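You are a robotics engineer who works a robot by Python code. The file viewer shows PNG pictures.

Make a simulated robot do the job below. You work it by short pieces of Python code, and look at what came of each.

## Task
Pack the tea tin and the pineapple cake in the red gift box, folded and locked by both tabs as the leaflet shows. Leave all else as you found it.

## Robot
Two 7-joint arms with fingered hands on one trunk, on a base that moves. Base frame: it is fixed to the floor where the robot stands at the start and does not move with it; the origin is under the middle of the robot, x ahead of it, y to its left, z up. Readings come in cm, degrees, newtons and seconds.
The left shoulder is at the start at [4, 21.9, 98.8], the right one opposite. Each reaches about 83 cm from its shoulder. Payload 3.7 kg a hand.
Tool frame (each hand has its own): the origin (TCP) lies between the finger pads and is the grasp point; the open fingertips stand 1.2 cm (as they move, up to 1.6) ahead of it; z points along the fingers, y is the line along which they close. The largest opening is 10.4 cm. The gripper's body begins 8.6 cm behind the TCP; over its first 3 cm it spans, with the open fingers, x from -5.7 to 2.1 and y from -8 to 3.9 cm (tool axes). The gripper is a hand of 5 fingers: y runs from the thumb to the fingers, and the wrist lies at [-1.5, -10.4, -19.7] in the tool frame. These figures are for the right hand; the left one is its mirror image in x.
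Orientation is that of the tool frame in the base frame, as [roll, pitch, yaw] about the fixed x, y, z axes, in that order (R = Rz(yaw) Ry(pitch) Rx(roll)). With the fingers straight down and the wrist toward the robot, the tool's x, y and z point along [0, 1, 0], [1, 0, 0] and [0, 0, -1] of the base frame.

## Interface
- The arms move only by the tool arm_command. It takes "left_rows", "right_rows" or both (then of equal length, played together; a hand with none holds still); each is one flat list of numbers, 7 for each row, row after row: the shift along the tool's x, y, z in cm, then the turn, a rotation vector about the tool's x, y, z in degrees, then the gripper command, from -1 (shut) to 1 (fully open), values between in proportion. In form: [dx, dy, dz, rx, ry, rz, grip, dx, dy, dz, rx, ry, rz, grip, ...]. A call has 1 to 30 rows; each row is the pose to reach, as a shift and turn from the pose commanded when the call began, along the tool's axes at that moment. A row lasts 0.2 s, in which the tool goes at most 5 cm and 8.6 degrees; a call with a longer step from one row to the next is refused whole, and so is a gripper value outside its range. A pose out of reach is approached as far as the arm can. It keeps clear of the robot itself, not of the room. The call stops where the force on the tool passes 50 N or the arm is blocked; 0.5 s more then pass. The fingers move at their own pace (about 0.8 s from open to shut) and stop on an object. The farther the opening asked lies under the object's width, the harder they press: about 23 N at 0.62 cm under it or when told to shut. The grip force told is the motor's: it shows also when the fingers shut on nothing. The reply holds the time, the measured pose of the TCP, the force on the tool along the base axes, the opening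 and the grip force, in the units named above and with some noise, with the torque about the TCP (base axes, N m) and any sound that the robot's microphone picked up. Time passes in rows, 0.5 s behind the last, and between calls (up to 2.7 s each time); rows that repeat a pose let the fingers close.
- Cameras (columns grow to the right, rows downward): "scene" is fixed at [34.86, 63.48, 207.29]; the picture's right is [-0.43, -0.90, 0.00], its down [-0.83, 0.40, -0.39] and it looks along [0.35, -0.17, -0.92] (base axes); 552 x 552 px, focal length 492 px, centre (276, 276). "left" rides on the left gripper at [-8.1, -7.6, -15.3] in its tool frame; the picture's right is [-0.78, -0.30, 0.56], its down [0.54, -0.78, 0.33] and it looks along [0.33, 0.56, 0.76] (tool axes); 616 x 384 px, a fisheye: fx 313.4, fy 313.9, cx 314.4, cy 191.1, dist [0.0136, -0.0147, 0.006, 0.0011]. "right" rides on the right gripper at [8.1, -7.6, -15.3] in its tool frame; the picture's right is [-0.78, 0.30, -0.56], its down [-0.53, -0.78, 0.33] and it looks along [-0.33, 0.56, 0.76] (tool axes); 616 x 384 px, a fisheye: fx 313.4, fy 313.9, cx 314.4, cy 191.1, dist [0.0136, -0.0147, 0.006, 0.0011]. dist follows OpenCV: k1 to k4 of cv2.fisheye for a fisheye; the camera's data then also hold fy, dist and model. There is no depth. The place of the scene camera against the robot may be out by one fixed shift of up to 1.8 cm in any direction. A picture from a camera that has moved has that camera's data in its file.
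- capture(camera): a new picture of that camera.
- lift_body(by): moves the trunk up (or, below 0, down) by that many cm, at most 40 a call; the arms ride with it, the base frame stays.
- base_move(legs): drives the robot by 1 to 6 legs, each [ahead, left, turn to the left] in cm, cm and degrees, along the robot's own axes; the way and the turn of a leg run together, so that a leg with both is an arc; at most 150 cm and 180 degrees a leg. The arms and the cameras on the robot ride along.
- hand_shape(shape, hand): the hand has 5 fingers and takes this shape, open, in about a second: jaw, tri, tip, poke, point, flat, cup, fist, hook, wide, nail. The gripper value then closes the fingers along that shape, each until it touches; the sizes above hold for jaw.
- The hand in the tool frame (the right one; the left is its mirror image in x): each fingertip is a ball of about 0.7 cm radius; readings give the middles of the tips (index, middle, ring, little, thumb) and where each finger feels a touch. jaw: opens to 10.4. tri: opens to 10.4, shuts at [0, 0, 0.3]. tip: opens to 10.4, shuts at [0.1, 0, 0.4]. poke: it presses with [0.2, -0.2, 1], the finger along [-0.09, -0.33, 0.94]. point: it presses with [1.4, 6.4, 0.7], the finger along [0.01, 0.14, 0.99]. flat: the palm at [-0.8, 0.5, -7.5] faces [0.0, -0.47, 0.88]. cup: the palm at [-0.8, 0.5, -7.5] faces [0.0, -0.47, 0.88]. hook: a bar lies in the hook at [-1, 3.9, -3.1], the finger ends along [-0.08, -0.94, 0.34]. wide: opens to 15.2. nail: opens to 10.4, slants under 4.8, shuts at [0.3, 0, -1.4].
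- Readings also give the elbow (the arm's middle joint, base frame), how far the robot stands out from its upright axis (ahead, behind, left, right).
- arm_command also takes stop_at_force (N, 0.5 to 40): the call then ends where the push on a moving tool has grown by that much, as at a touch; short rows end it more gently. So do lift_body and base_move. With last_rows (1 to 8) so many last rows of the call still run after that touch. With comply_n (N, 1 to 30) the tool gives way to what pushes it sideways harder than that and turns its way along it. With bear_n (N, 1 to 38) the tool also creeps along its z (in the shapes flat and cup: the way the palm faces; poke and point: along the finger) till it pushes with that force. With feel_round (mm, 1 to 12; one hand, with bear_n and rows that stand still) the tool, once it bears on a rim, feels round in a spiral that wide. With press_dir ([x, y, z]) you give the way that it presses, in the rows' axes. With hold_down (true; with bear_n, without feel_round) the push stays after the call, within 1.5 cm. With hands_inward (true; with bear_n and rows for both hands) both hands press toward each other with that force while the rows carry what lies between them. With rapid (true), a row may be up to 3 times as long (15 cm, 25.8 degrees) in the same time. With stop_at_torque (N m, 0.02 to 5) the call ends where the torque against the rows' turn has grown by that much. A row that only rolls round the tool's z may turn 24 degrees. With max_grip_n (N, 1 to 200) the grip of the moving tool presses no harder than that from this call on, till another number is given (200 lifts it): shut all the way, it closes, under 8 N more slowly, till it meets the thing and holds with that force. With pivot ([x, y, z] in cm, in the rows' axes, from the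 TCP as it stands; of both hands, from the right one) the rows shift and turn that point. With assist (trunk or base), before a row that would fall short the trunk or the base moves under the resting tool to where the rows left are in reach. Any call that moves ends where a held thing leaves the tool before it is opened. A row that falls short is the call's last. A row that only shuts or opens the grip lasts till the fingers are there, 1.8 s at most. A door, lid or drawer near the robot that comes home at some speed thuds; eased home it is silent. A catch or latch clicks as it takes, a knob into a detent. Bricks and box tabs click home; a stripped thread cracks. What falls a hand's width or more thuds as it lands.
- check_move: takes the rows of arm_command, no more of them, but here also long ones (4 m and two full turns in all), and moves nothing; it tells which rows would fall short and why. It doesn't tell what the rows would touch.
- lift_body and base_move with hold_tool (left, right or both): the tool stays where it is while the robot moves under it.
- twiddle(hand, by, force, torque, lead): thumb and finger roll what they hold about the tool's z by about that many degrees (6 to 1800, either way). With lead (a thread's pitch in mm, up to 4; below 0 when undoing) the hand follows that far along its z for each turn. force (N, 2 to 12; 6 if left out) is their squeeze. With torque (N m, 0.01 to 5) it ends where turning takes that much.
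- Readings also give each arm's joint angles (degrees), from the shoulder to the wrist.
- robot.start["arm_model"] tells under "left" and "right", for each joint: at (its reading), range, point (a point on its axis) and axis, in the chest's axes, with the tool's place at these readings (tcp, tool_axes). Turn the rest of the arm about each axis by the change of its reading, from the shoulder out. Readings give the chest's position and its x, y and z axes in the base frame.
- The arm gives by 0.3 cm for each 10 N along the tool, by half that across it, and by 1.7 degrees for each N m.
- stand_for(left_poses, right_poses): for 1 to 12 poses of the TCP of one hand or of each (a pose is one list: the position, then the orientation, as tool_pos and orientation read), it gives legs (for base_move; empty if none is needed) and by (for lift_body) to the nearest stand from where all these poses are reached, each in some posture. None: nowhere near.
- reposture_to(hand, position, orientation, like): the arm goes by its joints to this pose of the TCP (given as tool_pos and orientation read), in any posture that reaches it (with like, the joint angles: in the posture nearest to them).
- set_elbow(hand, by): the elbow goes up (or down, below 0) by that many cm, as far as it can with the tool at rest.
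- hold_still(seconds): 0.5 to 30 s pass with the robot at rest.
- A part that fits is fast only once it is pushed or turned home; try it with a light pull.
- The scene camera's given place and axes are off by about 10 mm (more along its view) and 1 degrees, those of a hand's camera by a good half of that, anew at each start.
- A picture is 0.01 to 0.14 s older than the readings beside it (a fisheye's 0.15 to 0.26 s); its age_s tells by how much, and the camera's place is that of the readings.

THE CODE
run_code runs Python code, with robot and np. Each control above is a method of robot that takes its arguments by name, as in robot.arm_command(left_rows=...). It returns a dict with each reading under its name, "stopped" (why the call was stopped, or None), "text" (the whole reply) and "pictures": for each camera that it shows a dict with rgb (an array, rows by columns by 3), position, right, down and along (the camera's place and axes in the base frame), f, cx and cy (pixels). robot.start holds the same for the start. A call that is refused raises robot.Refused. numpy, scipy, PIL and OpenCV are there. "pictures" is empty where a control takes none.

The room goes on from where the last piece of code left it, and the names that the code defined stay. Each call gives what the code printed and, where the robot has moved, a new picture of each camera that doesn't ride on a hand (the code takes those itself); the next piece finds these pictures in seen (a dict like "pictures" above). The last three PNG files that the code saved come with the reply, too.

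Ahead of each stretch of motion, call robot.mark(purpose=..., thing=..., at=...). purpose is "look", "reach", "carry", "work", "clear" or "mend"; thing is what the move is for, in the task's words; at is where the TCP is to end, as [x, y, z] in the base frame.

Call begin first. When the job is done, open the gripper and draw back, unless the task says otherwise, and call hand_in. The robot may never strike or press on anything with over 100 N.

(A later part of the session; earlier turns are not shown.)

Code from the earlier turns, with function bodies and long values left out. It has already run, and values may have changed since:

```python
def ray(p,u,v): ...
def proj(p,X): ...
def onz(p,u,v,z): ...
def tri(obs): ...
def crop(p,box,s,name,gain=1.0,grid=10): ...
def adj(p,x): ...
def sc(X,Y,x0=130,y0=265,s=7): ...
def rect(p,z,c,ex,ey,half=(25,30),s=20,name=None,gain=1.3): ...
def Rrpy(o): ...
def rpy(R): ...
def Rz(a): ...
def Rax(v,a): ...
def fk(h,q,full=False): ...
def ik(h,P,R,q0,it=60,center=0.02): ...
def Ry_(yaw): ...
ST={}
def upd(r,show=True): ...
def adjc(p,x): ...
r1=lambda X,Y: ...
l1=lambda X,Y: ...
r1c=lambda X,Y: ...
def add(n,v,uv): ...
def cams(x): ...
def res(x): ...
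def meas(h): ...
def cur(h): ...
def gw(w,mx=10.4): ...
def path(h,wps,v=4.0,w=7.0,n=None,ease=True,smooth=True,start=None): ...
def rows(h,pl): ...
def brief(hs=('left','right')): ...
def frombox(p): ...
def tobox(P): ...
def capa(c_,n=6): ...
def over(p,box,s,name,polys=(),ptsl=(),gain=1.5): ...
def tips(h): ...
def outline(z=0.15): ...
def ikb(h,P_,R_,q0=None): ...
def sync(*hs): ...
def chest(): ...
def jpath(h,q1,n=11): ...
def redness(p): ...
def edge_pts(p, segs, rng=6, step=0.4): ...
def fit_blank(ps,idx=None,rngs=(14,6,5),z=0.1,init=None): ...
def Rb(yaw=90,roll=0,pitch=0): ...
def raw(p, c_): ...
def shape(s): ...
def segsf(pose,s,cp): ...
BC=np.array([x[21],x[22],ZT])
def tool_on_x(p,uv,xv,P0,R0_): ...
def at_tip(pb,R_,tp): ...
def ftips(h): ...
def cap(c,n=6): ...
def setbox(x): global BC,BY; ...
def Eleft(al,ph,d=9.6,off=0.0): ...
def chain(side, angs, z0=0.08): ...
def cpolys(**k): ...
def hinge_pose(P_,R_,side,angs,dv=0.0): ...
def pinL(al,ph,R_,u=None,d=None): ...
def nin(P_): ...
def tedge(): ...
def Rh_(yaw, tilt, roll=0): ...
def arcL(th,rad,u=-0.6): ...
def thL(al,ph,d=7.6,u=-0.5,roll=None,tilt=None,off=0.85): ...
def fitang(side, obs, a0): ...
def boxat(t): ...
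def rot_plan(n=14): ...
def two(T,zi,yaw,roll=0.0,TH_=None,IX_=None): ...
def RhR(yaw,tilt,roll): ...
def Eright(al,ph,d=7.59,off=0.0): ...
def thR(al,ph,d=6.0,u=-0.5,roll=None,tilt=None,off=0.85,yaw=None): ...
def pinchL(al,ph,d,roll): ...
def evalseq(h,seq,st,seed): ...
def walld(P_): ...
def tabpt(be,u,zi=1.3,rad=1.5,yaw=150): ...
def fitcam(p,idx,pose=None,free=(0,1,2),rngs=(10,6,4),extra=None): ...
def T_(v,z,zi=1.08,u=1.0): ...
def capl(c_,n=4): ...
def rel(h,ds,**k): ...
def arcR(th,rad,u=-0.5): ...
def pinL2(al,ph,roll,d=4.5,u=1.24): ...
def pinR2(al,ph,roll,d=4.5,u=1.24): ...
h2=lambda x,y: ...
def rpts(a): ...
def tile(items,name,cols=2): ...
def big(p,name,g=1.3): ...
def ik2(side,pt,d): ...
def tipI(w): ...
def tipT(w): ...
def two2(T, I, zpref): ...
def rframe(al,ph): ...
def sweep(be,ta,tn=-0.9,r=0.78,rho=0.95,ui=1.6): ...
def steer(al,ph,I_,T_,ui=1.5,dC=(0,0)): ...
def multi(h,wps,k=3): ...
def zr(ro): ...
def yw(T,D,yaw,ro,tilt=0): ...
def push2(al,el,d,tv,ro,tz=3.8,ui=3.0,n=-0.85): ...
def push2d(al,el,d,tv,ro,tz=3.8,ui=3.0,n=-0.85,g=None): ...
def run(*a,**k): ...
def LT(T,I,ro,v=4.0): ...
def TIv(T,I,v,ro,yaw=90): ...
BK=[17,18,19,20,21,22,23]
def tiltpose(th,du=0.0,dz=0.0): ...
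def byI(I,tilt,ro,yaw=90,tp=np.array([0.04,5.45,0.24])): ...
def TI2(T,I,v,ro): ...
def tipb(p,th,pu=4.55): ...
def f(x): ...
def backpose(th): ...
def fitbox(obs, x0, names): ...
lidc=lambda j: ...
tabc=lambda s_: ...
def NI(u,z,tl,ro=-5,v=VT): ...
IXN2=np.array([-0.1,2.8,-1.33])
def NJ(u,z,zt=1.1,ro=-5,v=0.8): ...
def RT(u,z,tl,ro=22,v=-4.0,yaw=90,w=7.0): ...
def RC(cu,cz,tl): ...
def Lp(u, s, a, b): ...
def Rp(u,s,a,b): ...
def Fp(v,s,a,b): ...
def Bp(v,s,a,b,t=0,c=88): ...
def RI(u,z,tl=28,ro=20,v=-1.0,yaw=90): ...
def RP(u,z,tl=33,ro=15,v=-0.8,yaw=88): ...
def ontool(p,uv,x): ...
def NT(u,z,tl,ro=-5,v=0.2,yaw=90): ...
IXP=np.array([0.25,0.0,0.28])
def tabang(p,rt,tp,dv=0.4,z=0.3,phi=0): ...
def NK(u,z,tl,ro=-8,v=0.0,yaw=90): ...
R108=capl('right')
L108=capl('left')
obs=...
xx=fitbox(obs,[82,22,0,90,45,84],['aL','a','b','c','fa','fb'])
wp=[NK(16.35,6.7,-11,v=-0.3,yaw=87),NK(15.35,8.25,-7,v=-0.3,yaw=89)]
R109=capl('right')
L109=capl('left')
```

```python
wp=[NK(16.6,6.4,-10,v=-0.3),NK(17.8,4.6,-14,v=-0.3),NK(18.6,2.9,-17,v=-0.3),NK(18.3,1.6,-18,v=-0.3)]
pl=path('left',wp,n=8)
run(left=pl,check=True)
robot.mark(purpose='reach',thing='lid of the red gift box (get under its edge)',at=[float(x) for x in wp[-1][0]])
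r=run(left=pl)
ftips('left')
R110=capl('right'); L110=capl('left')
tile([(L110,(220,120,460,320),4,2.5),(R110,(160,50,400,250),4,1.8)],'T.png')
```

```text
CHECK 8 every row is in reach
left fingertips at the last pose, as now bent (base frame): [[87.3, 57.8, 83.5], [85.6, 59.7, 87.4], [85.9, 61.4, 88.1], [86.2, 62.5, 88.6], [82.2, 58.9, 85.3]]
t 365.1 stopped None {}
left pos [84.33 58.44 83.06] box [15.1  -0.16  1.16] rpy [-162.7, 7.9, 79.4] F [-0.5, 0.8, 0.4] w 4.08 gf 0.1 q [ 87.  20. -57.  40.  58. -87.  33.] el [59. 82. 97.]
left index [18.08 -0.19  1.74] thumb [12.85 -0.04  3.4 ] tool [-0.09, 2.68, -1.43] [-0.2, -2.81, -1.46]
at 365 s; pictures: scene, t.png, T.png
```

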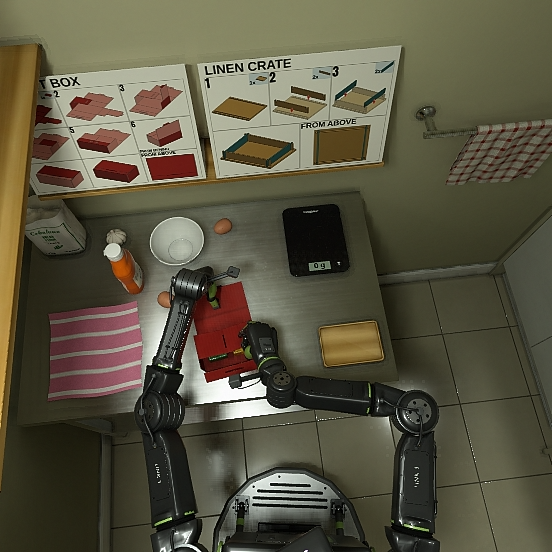

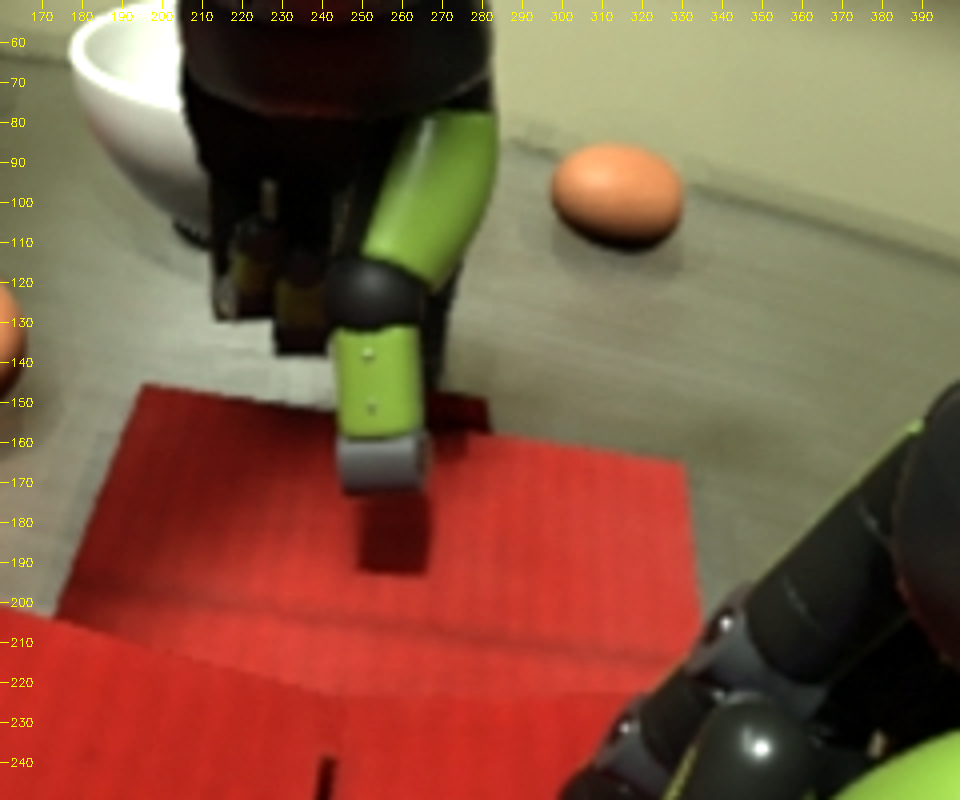

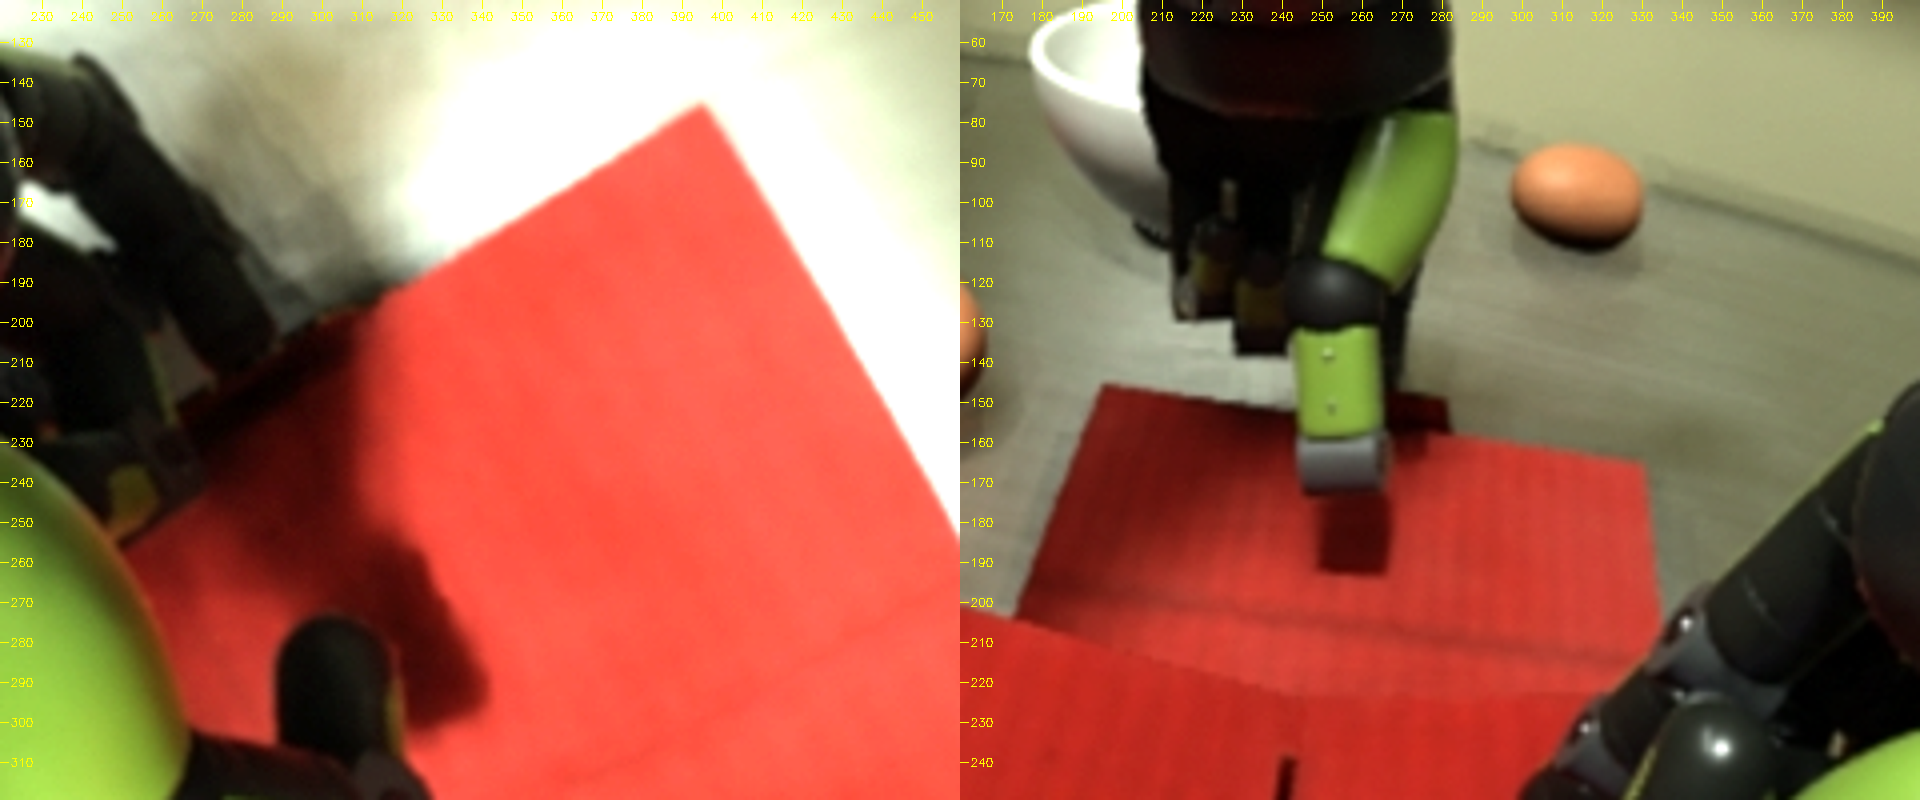

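```python
for nm,a,b in [('corner',(395,145),(330,165.5)),('tip',(299.5,198),(281,149)),('root',(315,193.5),(282.5,158))]:
    X,e=tri([(L110,*a),(R110,*b)]); print(nm,tobox(X),e)
tabang(L110,(315,193.5),(299.5,198),z=1.7)
```

```text
corner [17.06 -7.46  1.57] [0.14, 0.14]
tip [17.   -1.7   2.67] [0.05, 0.05]
root [17.18 -2.17  1.42] [0.16, 0.16]
root [17.04 -2.4   1.7 ] abs angle 97 res [ 2.9 -1.6]
at 365 s; pictures: none, as the robot has not moved
```

```python
wp=[NK(18.45,0.85,-18,v=-0.3),NK(17.6,0.75,-18,v=-0.3),NK(16.6,0.78,-18,v=-0.3)]
robot.mark(purpose='reach',thing='lid of the red gift box (get under its edge)',at=[float(x) for x in wp[-1][0]])
r=run(left=multi('left',wp,k=3))
ftips('left')
R111=capl('right'); L111=capl('left')
tile([(L111,(220,90,460,290),4,2.5),(R111,(160,50,400,250),4,1.8)],'T.png')
```

```text
t 367.4 stopped None {}
left pos [82.86 58.86 82.21] box [13.58 -0.01  0.31] rpy [-162.7, 7.9, 79.7] F [4.0, -0.3, 0.1] w 4.09 gf 0.1 q [ 83.  24. -56.  50.  58. -89.  38.] el [59. 84. 96.]
    left_touch [[-0.05, 2.37, -0.81], None, None, None, None]
left index [16.58 -0.13  0.84] thumb [11.33  0.09  2.55] tool [-0.19, 2.71, -1.38] [-0.2, -2.81, -1.46]
  touch [array([16.08, -0.05,  0.39]), None, None, None, None]
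at 367 s; pictures: scene, t.png, T.png
```

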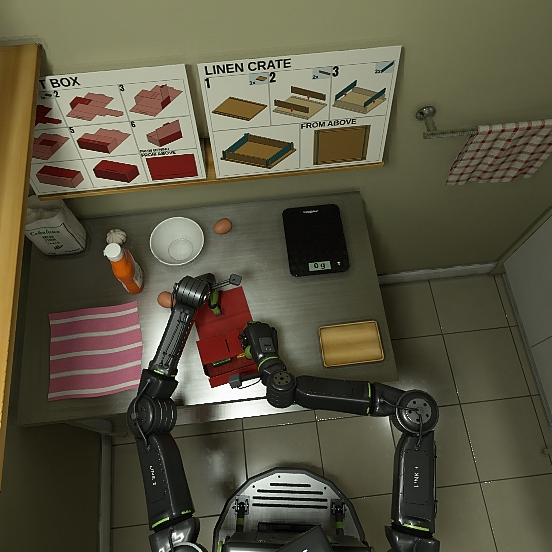

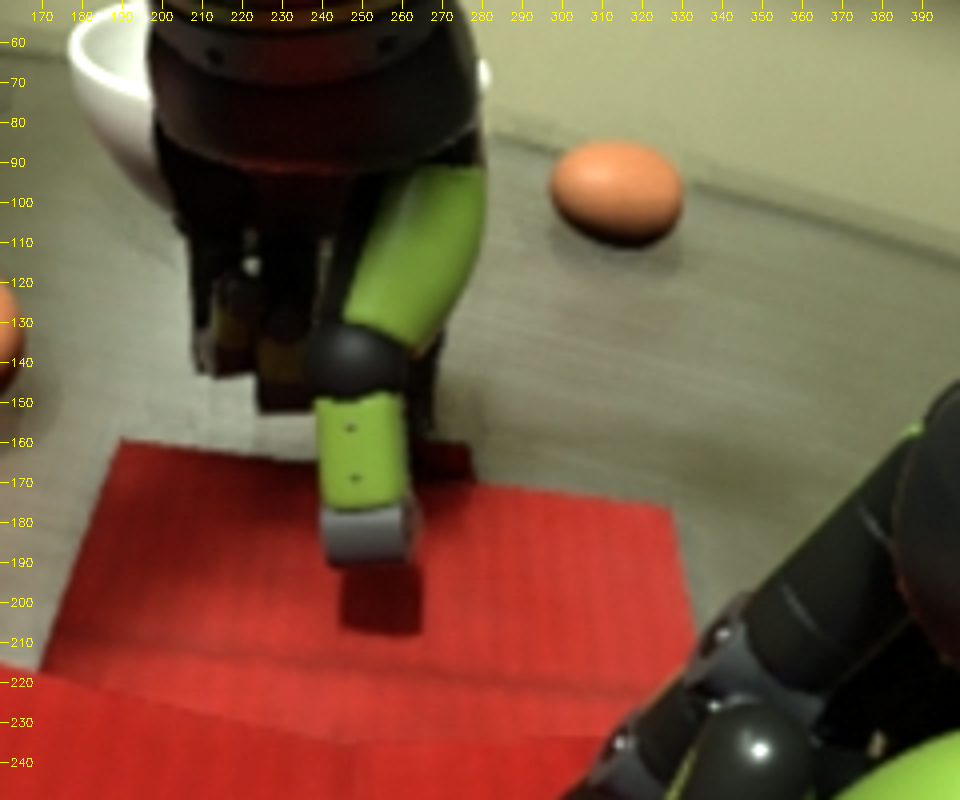

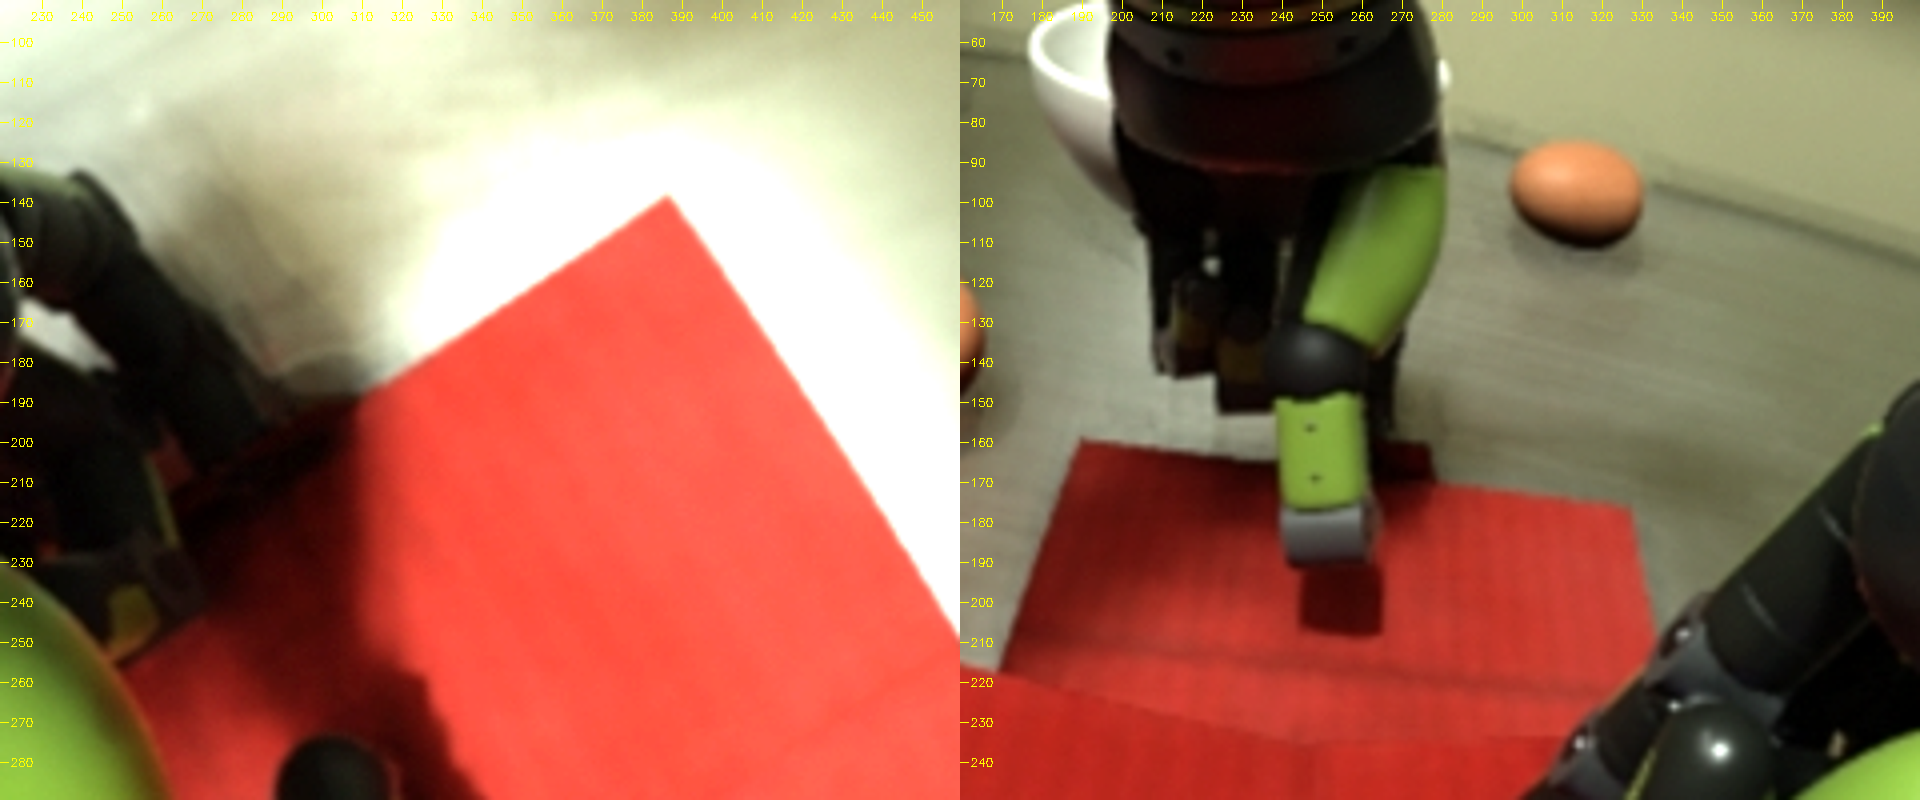

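```python
for nm,a,b in [('corner',(386.5,138.5),(327,176.5)),('tip',(293,191.5),(277,160.5)),('root',(309,188),(279,170))]:
    X,e=tri([(L111,*a),(R111,*b)]); print(nm,tobox(X),e)
tile([(L111,(240,165,330,235),10,5.0),(L110,(240,165,330,235),10,5.0)],'T.png')
big(R111,'R.png',1.6); big(L111,'L.png',2.0); brief(['right'])
```

```text
corner [15.95 -7.28  0.88] [0.04, 0.04]
tip [15.78 -1.54  2.05] [0.03, 0.03]
root [15.94 -2.03  0.75] [0.06, 0.06]
right pos [69.86 57.01 87.09] box [ 1.12 -4.17  5.19] rpy [158.2, -26.1, 72.2] F [-1.8, -0.1, 4.7] w 0.0 gf 0.2 q [  94.   10.  -91.   95. -146.   64.  -74.] el [ 33.  31. 100.]
    right_touch [[-0.29, 0.12, 0.91], None, None, None, None]
at 367 s; pictures: T.png, R.png, L.png
```

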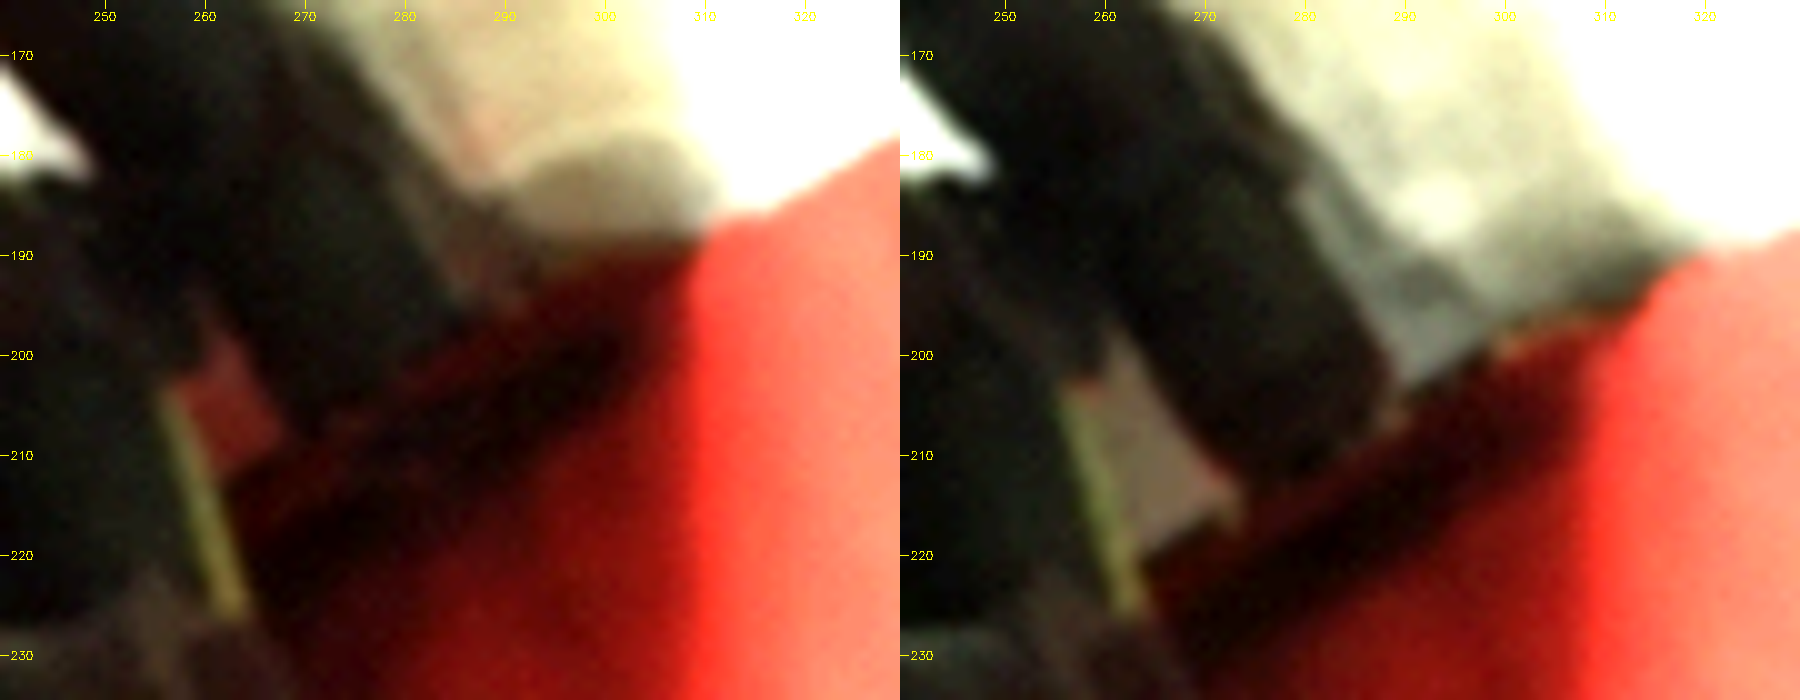

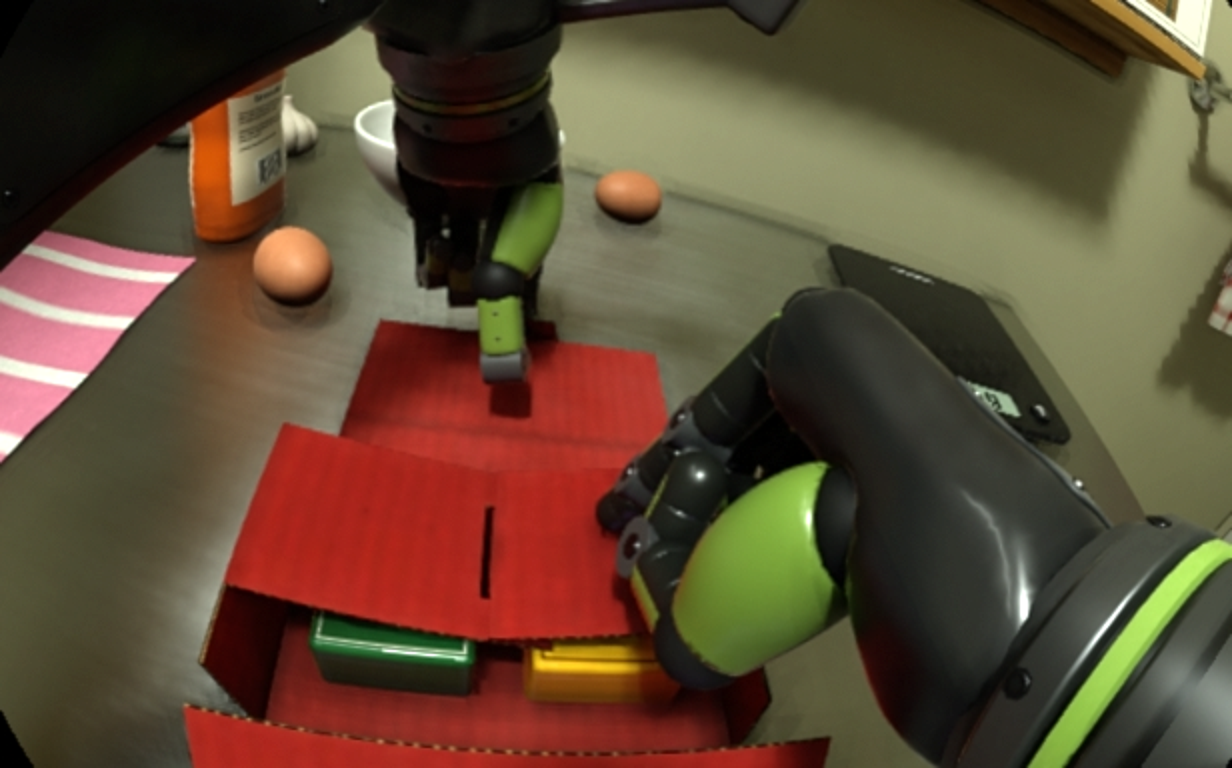

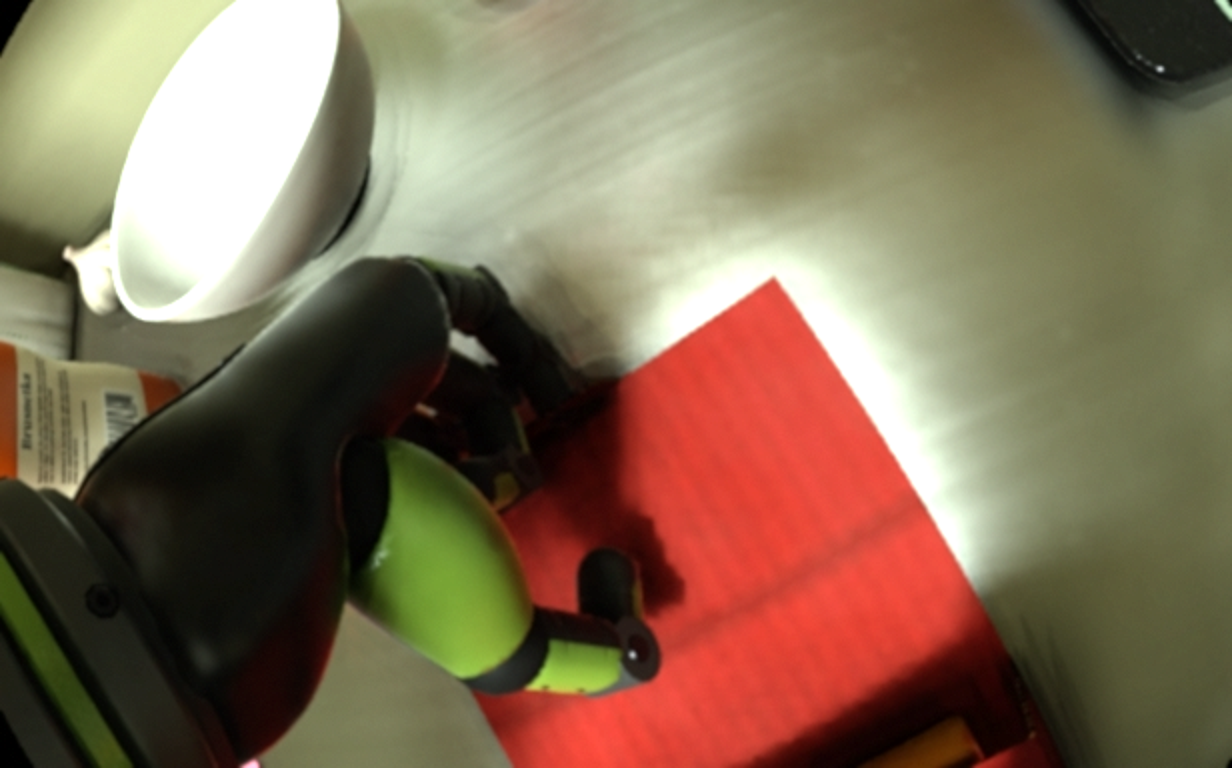

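```python
obs=[(R111,lambda d:Lp(-1.97,0,d['aL'],105.6),h2(224,583)),(R111,lambda d:Lp(4.45,0,d['aL'],105.6),h2(283,422)),(R111,lambda d:Lp(-4.45,0,d['aL'],105.6),h2(199,661)),(R111,lambda d:Rp(-4.45,0,180-d['aL'],91),h2(772,700)),
(R111,lambda d:Bp(7.56,7.35,d['a'],d['b']),h2(380,320)),(R111,lambda d:Bp(-7.56,7.35,d['a'],d['b']),h2(655,353)),(L111,lambda d:Bp(-7.56,7.35,d['a'],d['b']),h2(774,277)),(L111,lambda d:Bp(-7.56,0,d['a'],d['b']),h2(920,500)),
(L111,lambda d:[4.55,-7.56,0.1],h2(1013,662)),(R111,lambda d:Fp(7.56,3.18,d['fa'],84),h2(184,705)),(R111,lambda d:Fp(-7.56,3.18,d['fa'],84),h2(829,738))]
xx=fitbox(obs,[82,2,0,45],['aL','a','b','fa'])
setbox(xx[:3]); ftips('left'); ftips('right'); print(Bp(0,7.35,xx[4],xx[5]), tobox(cur('left')[0]+cur('left')[1]@IXN2), tobox(cur('right')[0]+cur('right')[1]@IXP), nin(BC) if callable(nin) else nin)
```

```text
box [68.28 61.05 -8.27] {'aL': np.float64(83.3), 'a': np.float64(13.2), 'b': np.float64(-18.4), 'fa': np.float64(45.1)} res [-0.6  1.3  0.5  2.4 -0.5  1.8  0.3  2.3 -0.5  0.3  0.6  1.4 -0.1 -1.8  2.  -1.2 -3.9 -5.1 -1.6 -0.9 -1.5  0.9]
left index [17.73 -0.3   0.84] thumb [12.5   0.11  2.55] tool [-0.19, 2.71, -1.38] [-0.2, -2.81, -1.46]
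  touch [array([17.24, -0.2 ,  0.39]), None, None, None, None]
right index [ 2.07 -3.33  5.11] thumb [ 0.14 -4.46  8.72] tool [0.35, -0.23, 0.19] [0.65, -0.39, -4.04]
  touch [array([ 2.6 , -3.76,  4.34]), None, None, None, None]
[17.01  0.    0.63] [17.75 -0.47  0.78] [ 2.3  -3.46  5.07] 12.420966803363
at 367 s; pictures: none, as the robot has not moved
```

```python
over(L111,(280,110,560,384),4,'L.png',cpolys(B=[2,0,88])+cpolys(B=[13,-18]),[],2.2)
over(R111,(130,140,370,260),6,'R.png',cpolys(B=[2,0,88])+cpolys(B=[13,-18]),[],2.0)
crop(L111,(380,180,560,384),6,'C.png',1.8)
```

```text
at 367 s; pictures: L.png, R.png, C.png
```

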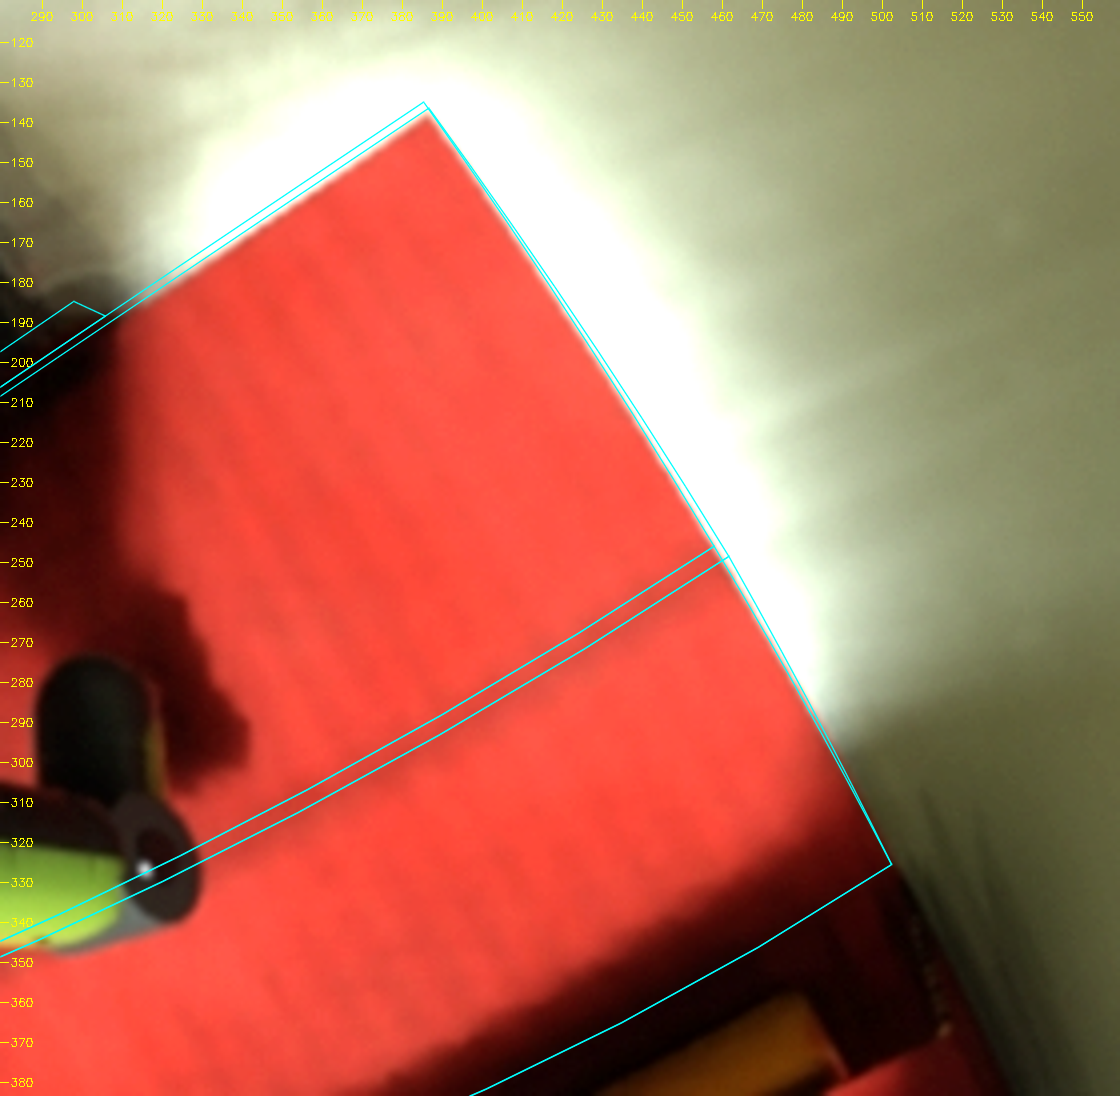

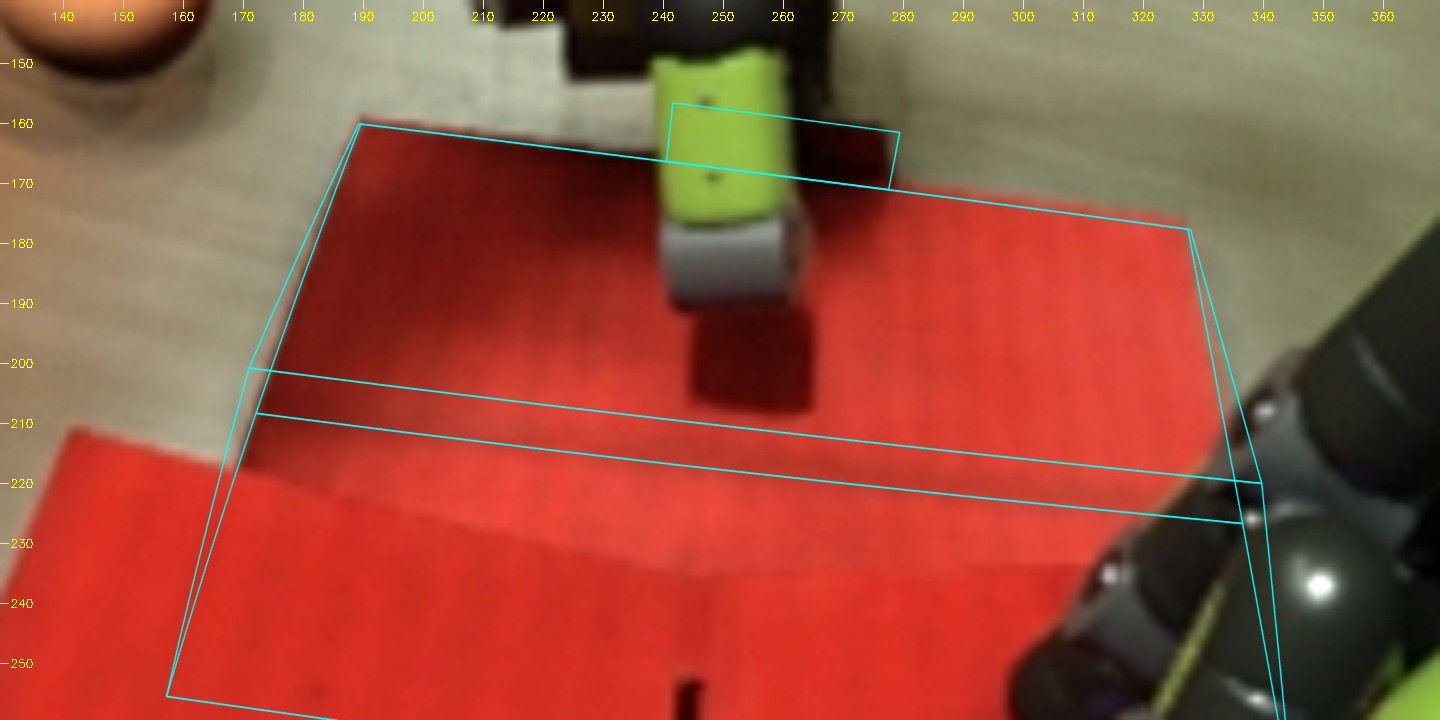

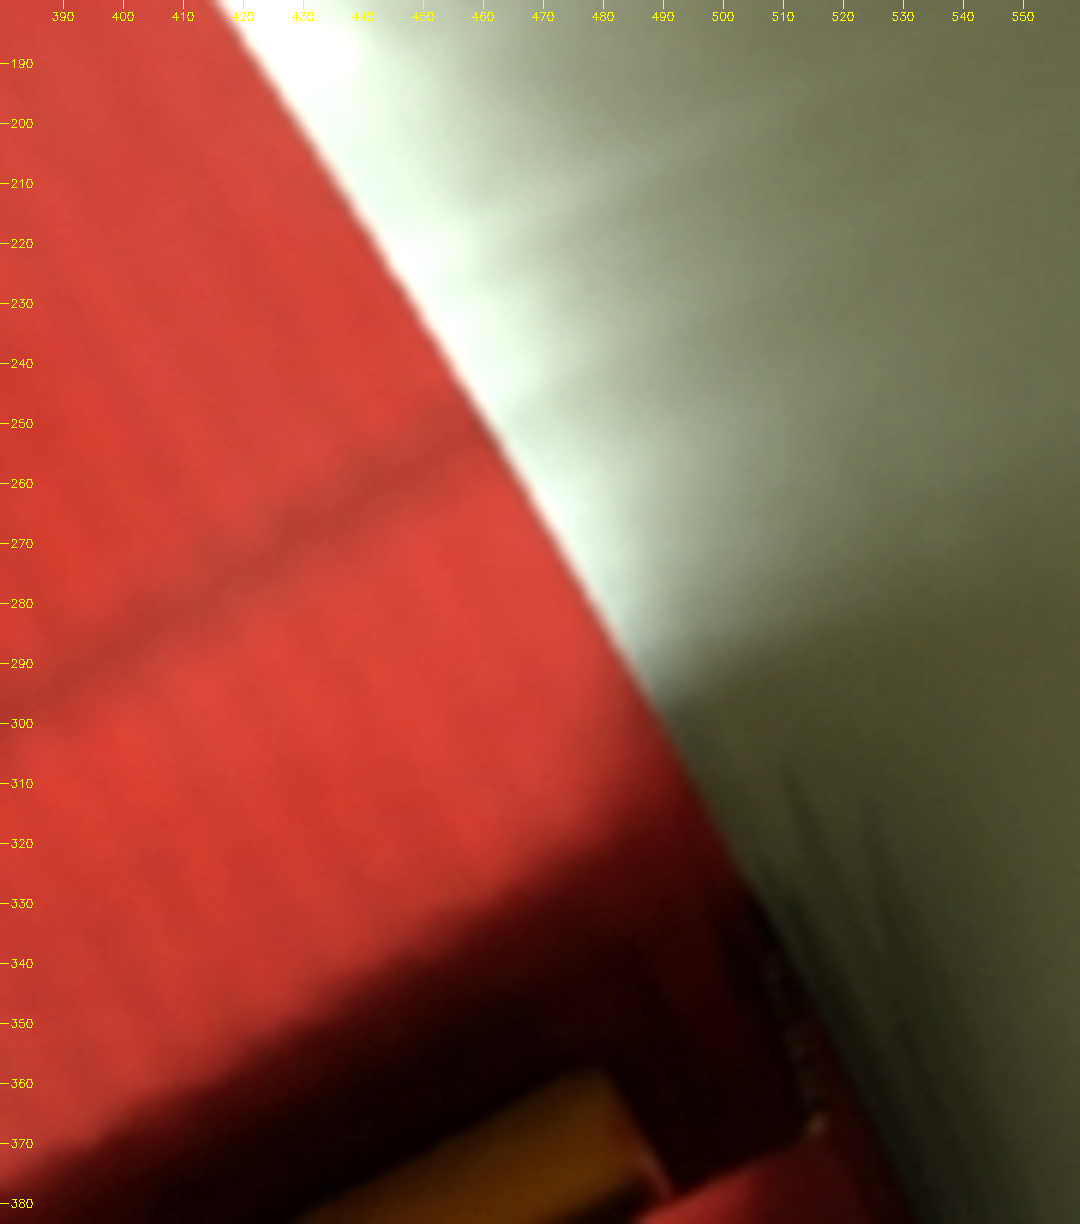

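```python
setbox([68.18,61.05,-8.4])
c=tobox(cur('left')[0]+cur('left')[1]@IXN2); print(c)
wr=[RP(1.9,5.9,22,26,v=-3.7,yaw=81),RP(-0.4,6.0,22,26,v=-4.6,yaw=82),RP(-0.7,4.85,22,26,v=-4.8,yaw=82)]
robot.mark(purpose='mend',thing='red gift box (pin it on the side flap)',at=[float(x) for x in wr[-1][0]])
r=run(right=path('right',wr,n=6))
ftips('right'); ftips('left'); brief(['left'])
L112=capl('left'); x=fit_blank([L112],BK,z=0.35,rngs=(10,5,5))
def arc(phi,r_,off=(0.6,0.38)): return (4.55+r_*np.cos(np.radians(phi))+off[0],0.2+r_*np.sin(np.radians(phi))+off[1])
q=ST['left_joint angles']
for phi,r_,tl in [(15,12.55,-18),(35,12.45,-17),(55,12.3,-15),(70,12.0,-13),(80,11.5,-12),(100,11.2,-10)]:
    o=ikb('left',*NK(*arc(phi,r_),tl,-8,-0.3),q); q=o[0]; print(arc(phi,r_),o,walld(o[3]))
print([j['range'] for j in robot.start['arm_model']['left']['joints']] if 'joints' in robot.start['arm_model']['left'] else robot.start['arm_model']['left'])
```

```text
[17.85 -0.41  0.78]
t 369.1 stopped None {}
right pos [66.62 56.17 87.34] box [-0.83 -5.06  5.44] rpy [161.5, -25.9, 73.1] F [0.3, 1.3, 9.8] w 0.0 gf 0.1 q [  95.   15.  -90.  102. -140.   64.  -77.] el [ 32.  29. 100.]
    right_touch [[-0.34, 0.39, 0.97], None, None, None, None]
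right index [-0.49 -4.66  5.29] thumb [-2.56 -5.92  9.1 ] tool [0.33, 0.16, 0.4] [0.6, -0.3, -4.08]
  touch [array([-0.15, -5.11,  4.58]), None, None, None, None]
left index [17.66 -0.29  0.93] thumb [12.42  0.11  2.64] tool [-0.19, 2.71, -1.38] [-0.2, -2.81, -1.46]
left pos [82.68 58.84 82.3 ] box [14.67 -0.07  0.4 ] rpy [-162.7, 7.8, 79.6] F [0.2, 1.2, 0.5] w 4.12 gf 0.2 q [ 83.  24. -56.  50.  58. -89.  38.] el [60. 83. 95.]
fit [67.61 60.82 -8.02] n [48] med 0.05
(np.float64(17.27236911992781), np.float64(3.8281790160366356)) (array([ 94.,  26., -75.,  49.,  75., -85.,  43.]), np.float64(0.0), 30, array([ 60.,  85., 100.])) 37.308699999999995
(np.float64(15.348442951397947), np.float64(7.721026632570523)) (array([101.,  29., -84.,  56.,  82., -85.,  48.]), np.float64(0.0), 30, array([ 59.,  86., 103.])) 36.701699999999995
(np.float64(12.204990167117868), np.float64(10.6555701447546)) (array([106.,  33., -88.,  68.,  85., -86.,  56.]), np.float64(0.0), 29, array([ 59.,  89., 105.])) 33.875699999999995
(np.float64(9.254241719908025), np.float64(11.8563114494309)) (array([109.,  37., -90.,  78.,  85., -86.,  63.]), np.float64(0.0), 29, array([ 58.,  91., 106.])) 32.326699999999995
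(np.float64(7.146954043169699), np.float64(11.905289159640393)) (array([111.,  39., -91.,  85.,  85., -87.,  67.]), np.float64(0.0), 28, array([ 58.,  92., 107.])) 31.384699999999995
(np.float64(3.205140410130381), np.float64(11.609846833736729)) (array([113.,  42., -92.,  97.,  85., -87.,  76.]), np.float64(0.0), 28, array([ 58.,  94., 107.])) 29.500699999999995
{'at': [8.78, 87.51, 30.28, 113.98, 88.78, -92.77, 22.68], 'range': [[-66.0, 170.0], [-23.0, 147.0], [-147.0, 147.0], [2.0, 144.0], [-164.0, 164.0], [-115.0, 115.0], [-172.0, 172.0]], 'point': [[3.94, 14.86, 0.09], [3.94, 21.71, 0.11], [4.01, 31.22, -0.28], [5.71, 53.44, 0.07], [12.97, 51.66, 6.06], [27.03, 43.95, 17.85], [30.35, 43.96, 13.46]], 'axis': [[0.0, -1.0, -0.0021], [0.9882, -0.0003, 0.1533], [-0.0067, -0.9991, 0.0409], [0.6305, -0.0359, -0.7754], [-0.7065, 0.3872, -0.5924], [-0.308, -0.9218, -0.2352], [-0.6024, -0.0024, 0.7982]], 'slides': [False, False, False, False, False, False, False], 'tcp': [37.49, 42.51, -1.87], 'tool_axes': [[0.0002, 1.0, 0.0032], [1.0, -0.0002, 0.0007], [0.0007, 0.0032, -1.0]]}
at 369 s; pictures: scene
```

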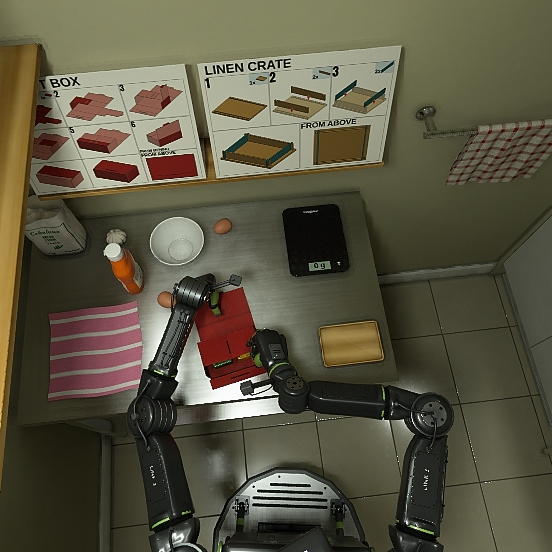

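```python
setbox(x); R112=capl('right'); ftips('left'); ftips('right')
tile([(L112,(240,120,420,260),5,3.0),(R112,(170,100,350,240),5,2.0)],'T.png')
```

```text
left index [18.19 -0.1   0.93] thumb [12.96  0.34  2.64] tool [-0.19, 2.71, -1.38] [-0.2, -2.81, -1.46]
right index [ 0.01 -4.35  5.29] thumb [-2.06 -5.59  9.1 ] tool [0.33, 0.16, 0.4] [0.6, -0.3, -4.08]
  touch [array([ 0.35, -4.81,  4.58]), None, None, None, None]
at 369 s; pictures: t.png, T.png
```

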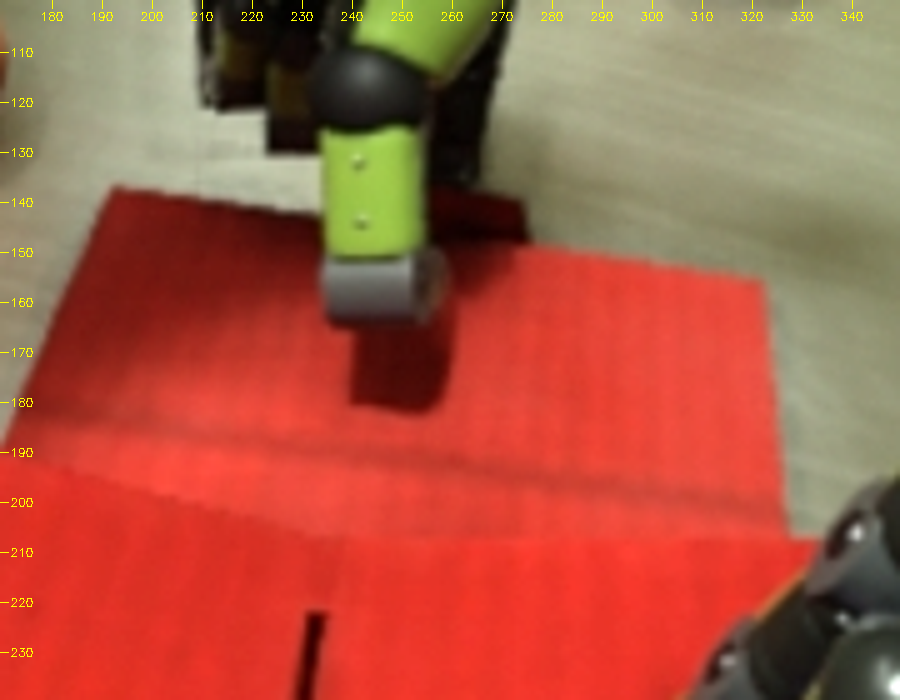

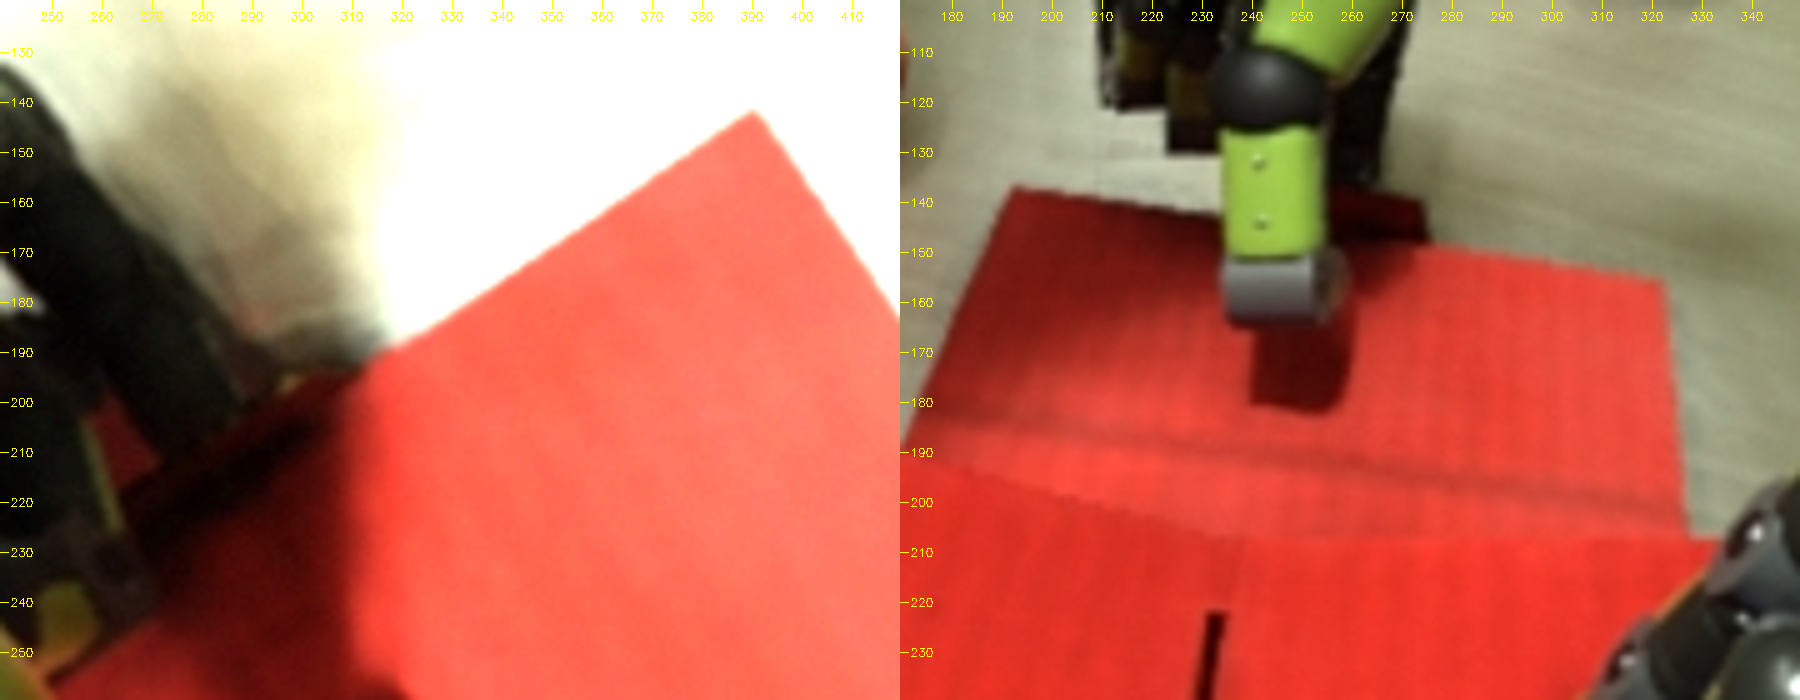

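```python
wp=[NK(17.72,0.78,-18,v=-0.2),NK(*arc(8,12.55,(0.58,0.4)),-18,v=-0.2),NK(*arc(20,12.5),-17,v=-0.2),NK(*arc(37,12.42),-16,v=-0.2),NK(*arc(55,12.28),-15,v=-0.2)]
robot.mark(purpose='work',thing='back wall and lid of the red gift box',at=[float(x) for x in wp[-1][0]])
pl=path('left',wp[:1],n=2)+path('left',wp[1:],n=13,start=wp[0])
r=run(left=pl)
ftips('left'); brief(['right'])
R113=capl('right'); L113=capl('left')
big(R113,'R.png',1.6); big(L113,'L.png',2.0)
```

```text
t 372.6 stopped None {}
left pos [76.4  59.28 91.94] box [ 8.92 -0.3  10.04] rpy [-165.6, 8.1, 82.0] F [1.9, -0.4, 1.8] w 4.13 gf 0.0 q [  88.   29.  -53.   71.   60. -103.   53.] el [60. 86. 98.]
    left_touch [[-0.06, 2.33, -0.99], None, None, None, None]
left index [11.97 -0.33 10.72] thumb [ 6.56 -0.2  12.16] tool [-0.13, 2.79, -1.41] [-0.2, -2.81, -1.46]
  touch [array([11.42, -0.3 , 10.43]), None, None, None, None]
right pos [66.44 56.12 87.37] box [-0.5  -4.82  5.47] rpy [161.6, -25.8, 73.0] F [-4.0, 0.9, 9.9] w 0.0 gf 0.1 q [  94.   15.  -90.  102. -141.   64.  -77.] el [ 32.  29. 100.]
    right_touch [[-0.28, 0.28, 0.92], None, None, None, None]
at 373 s; pictures: scene, R.png, L.png
```

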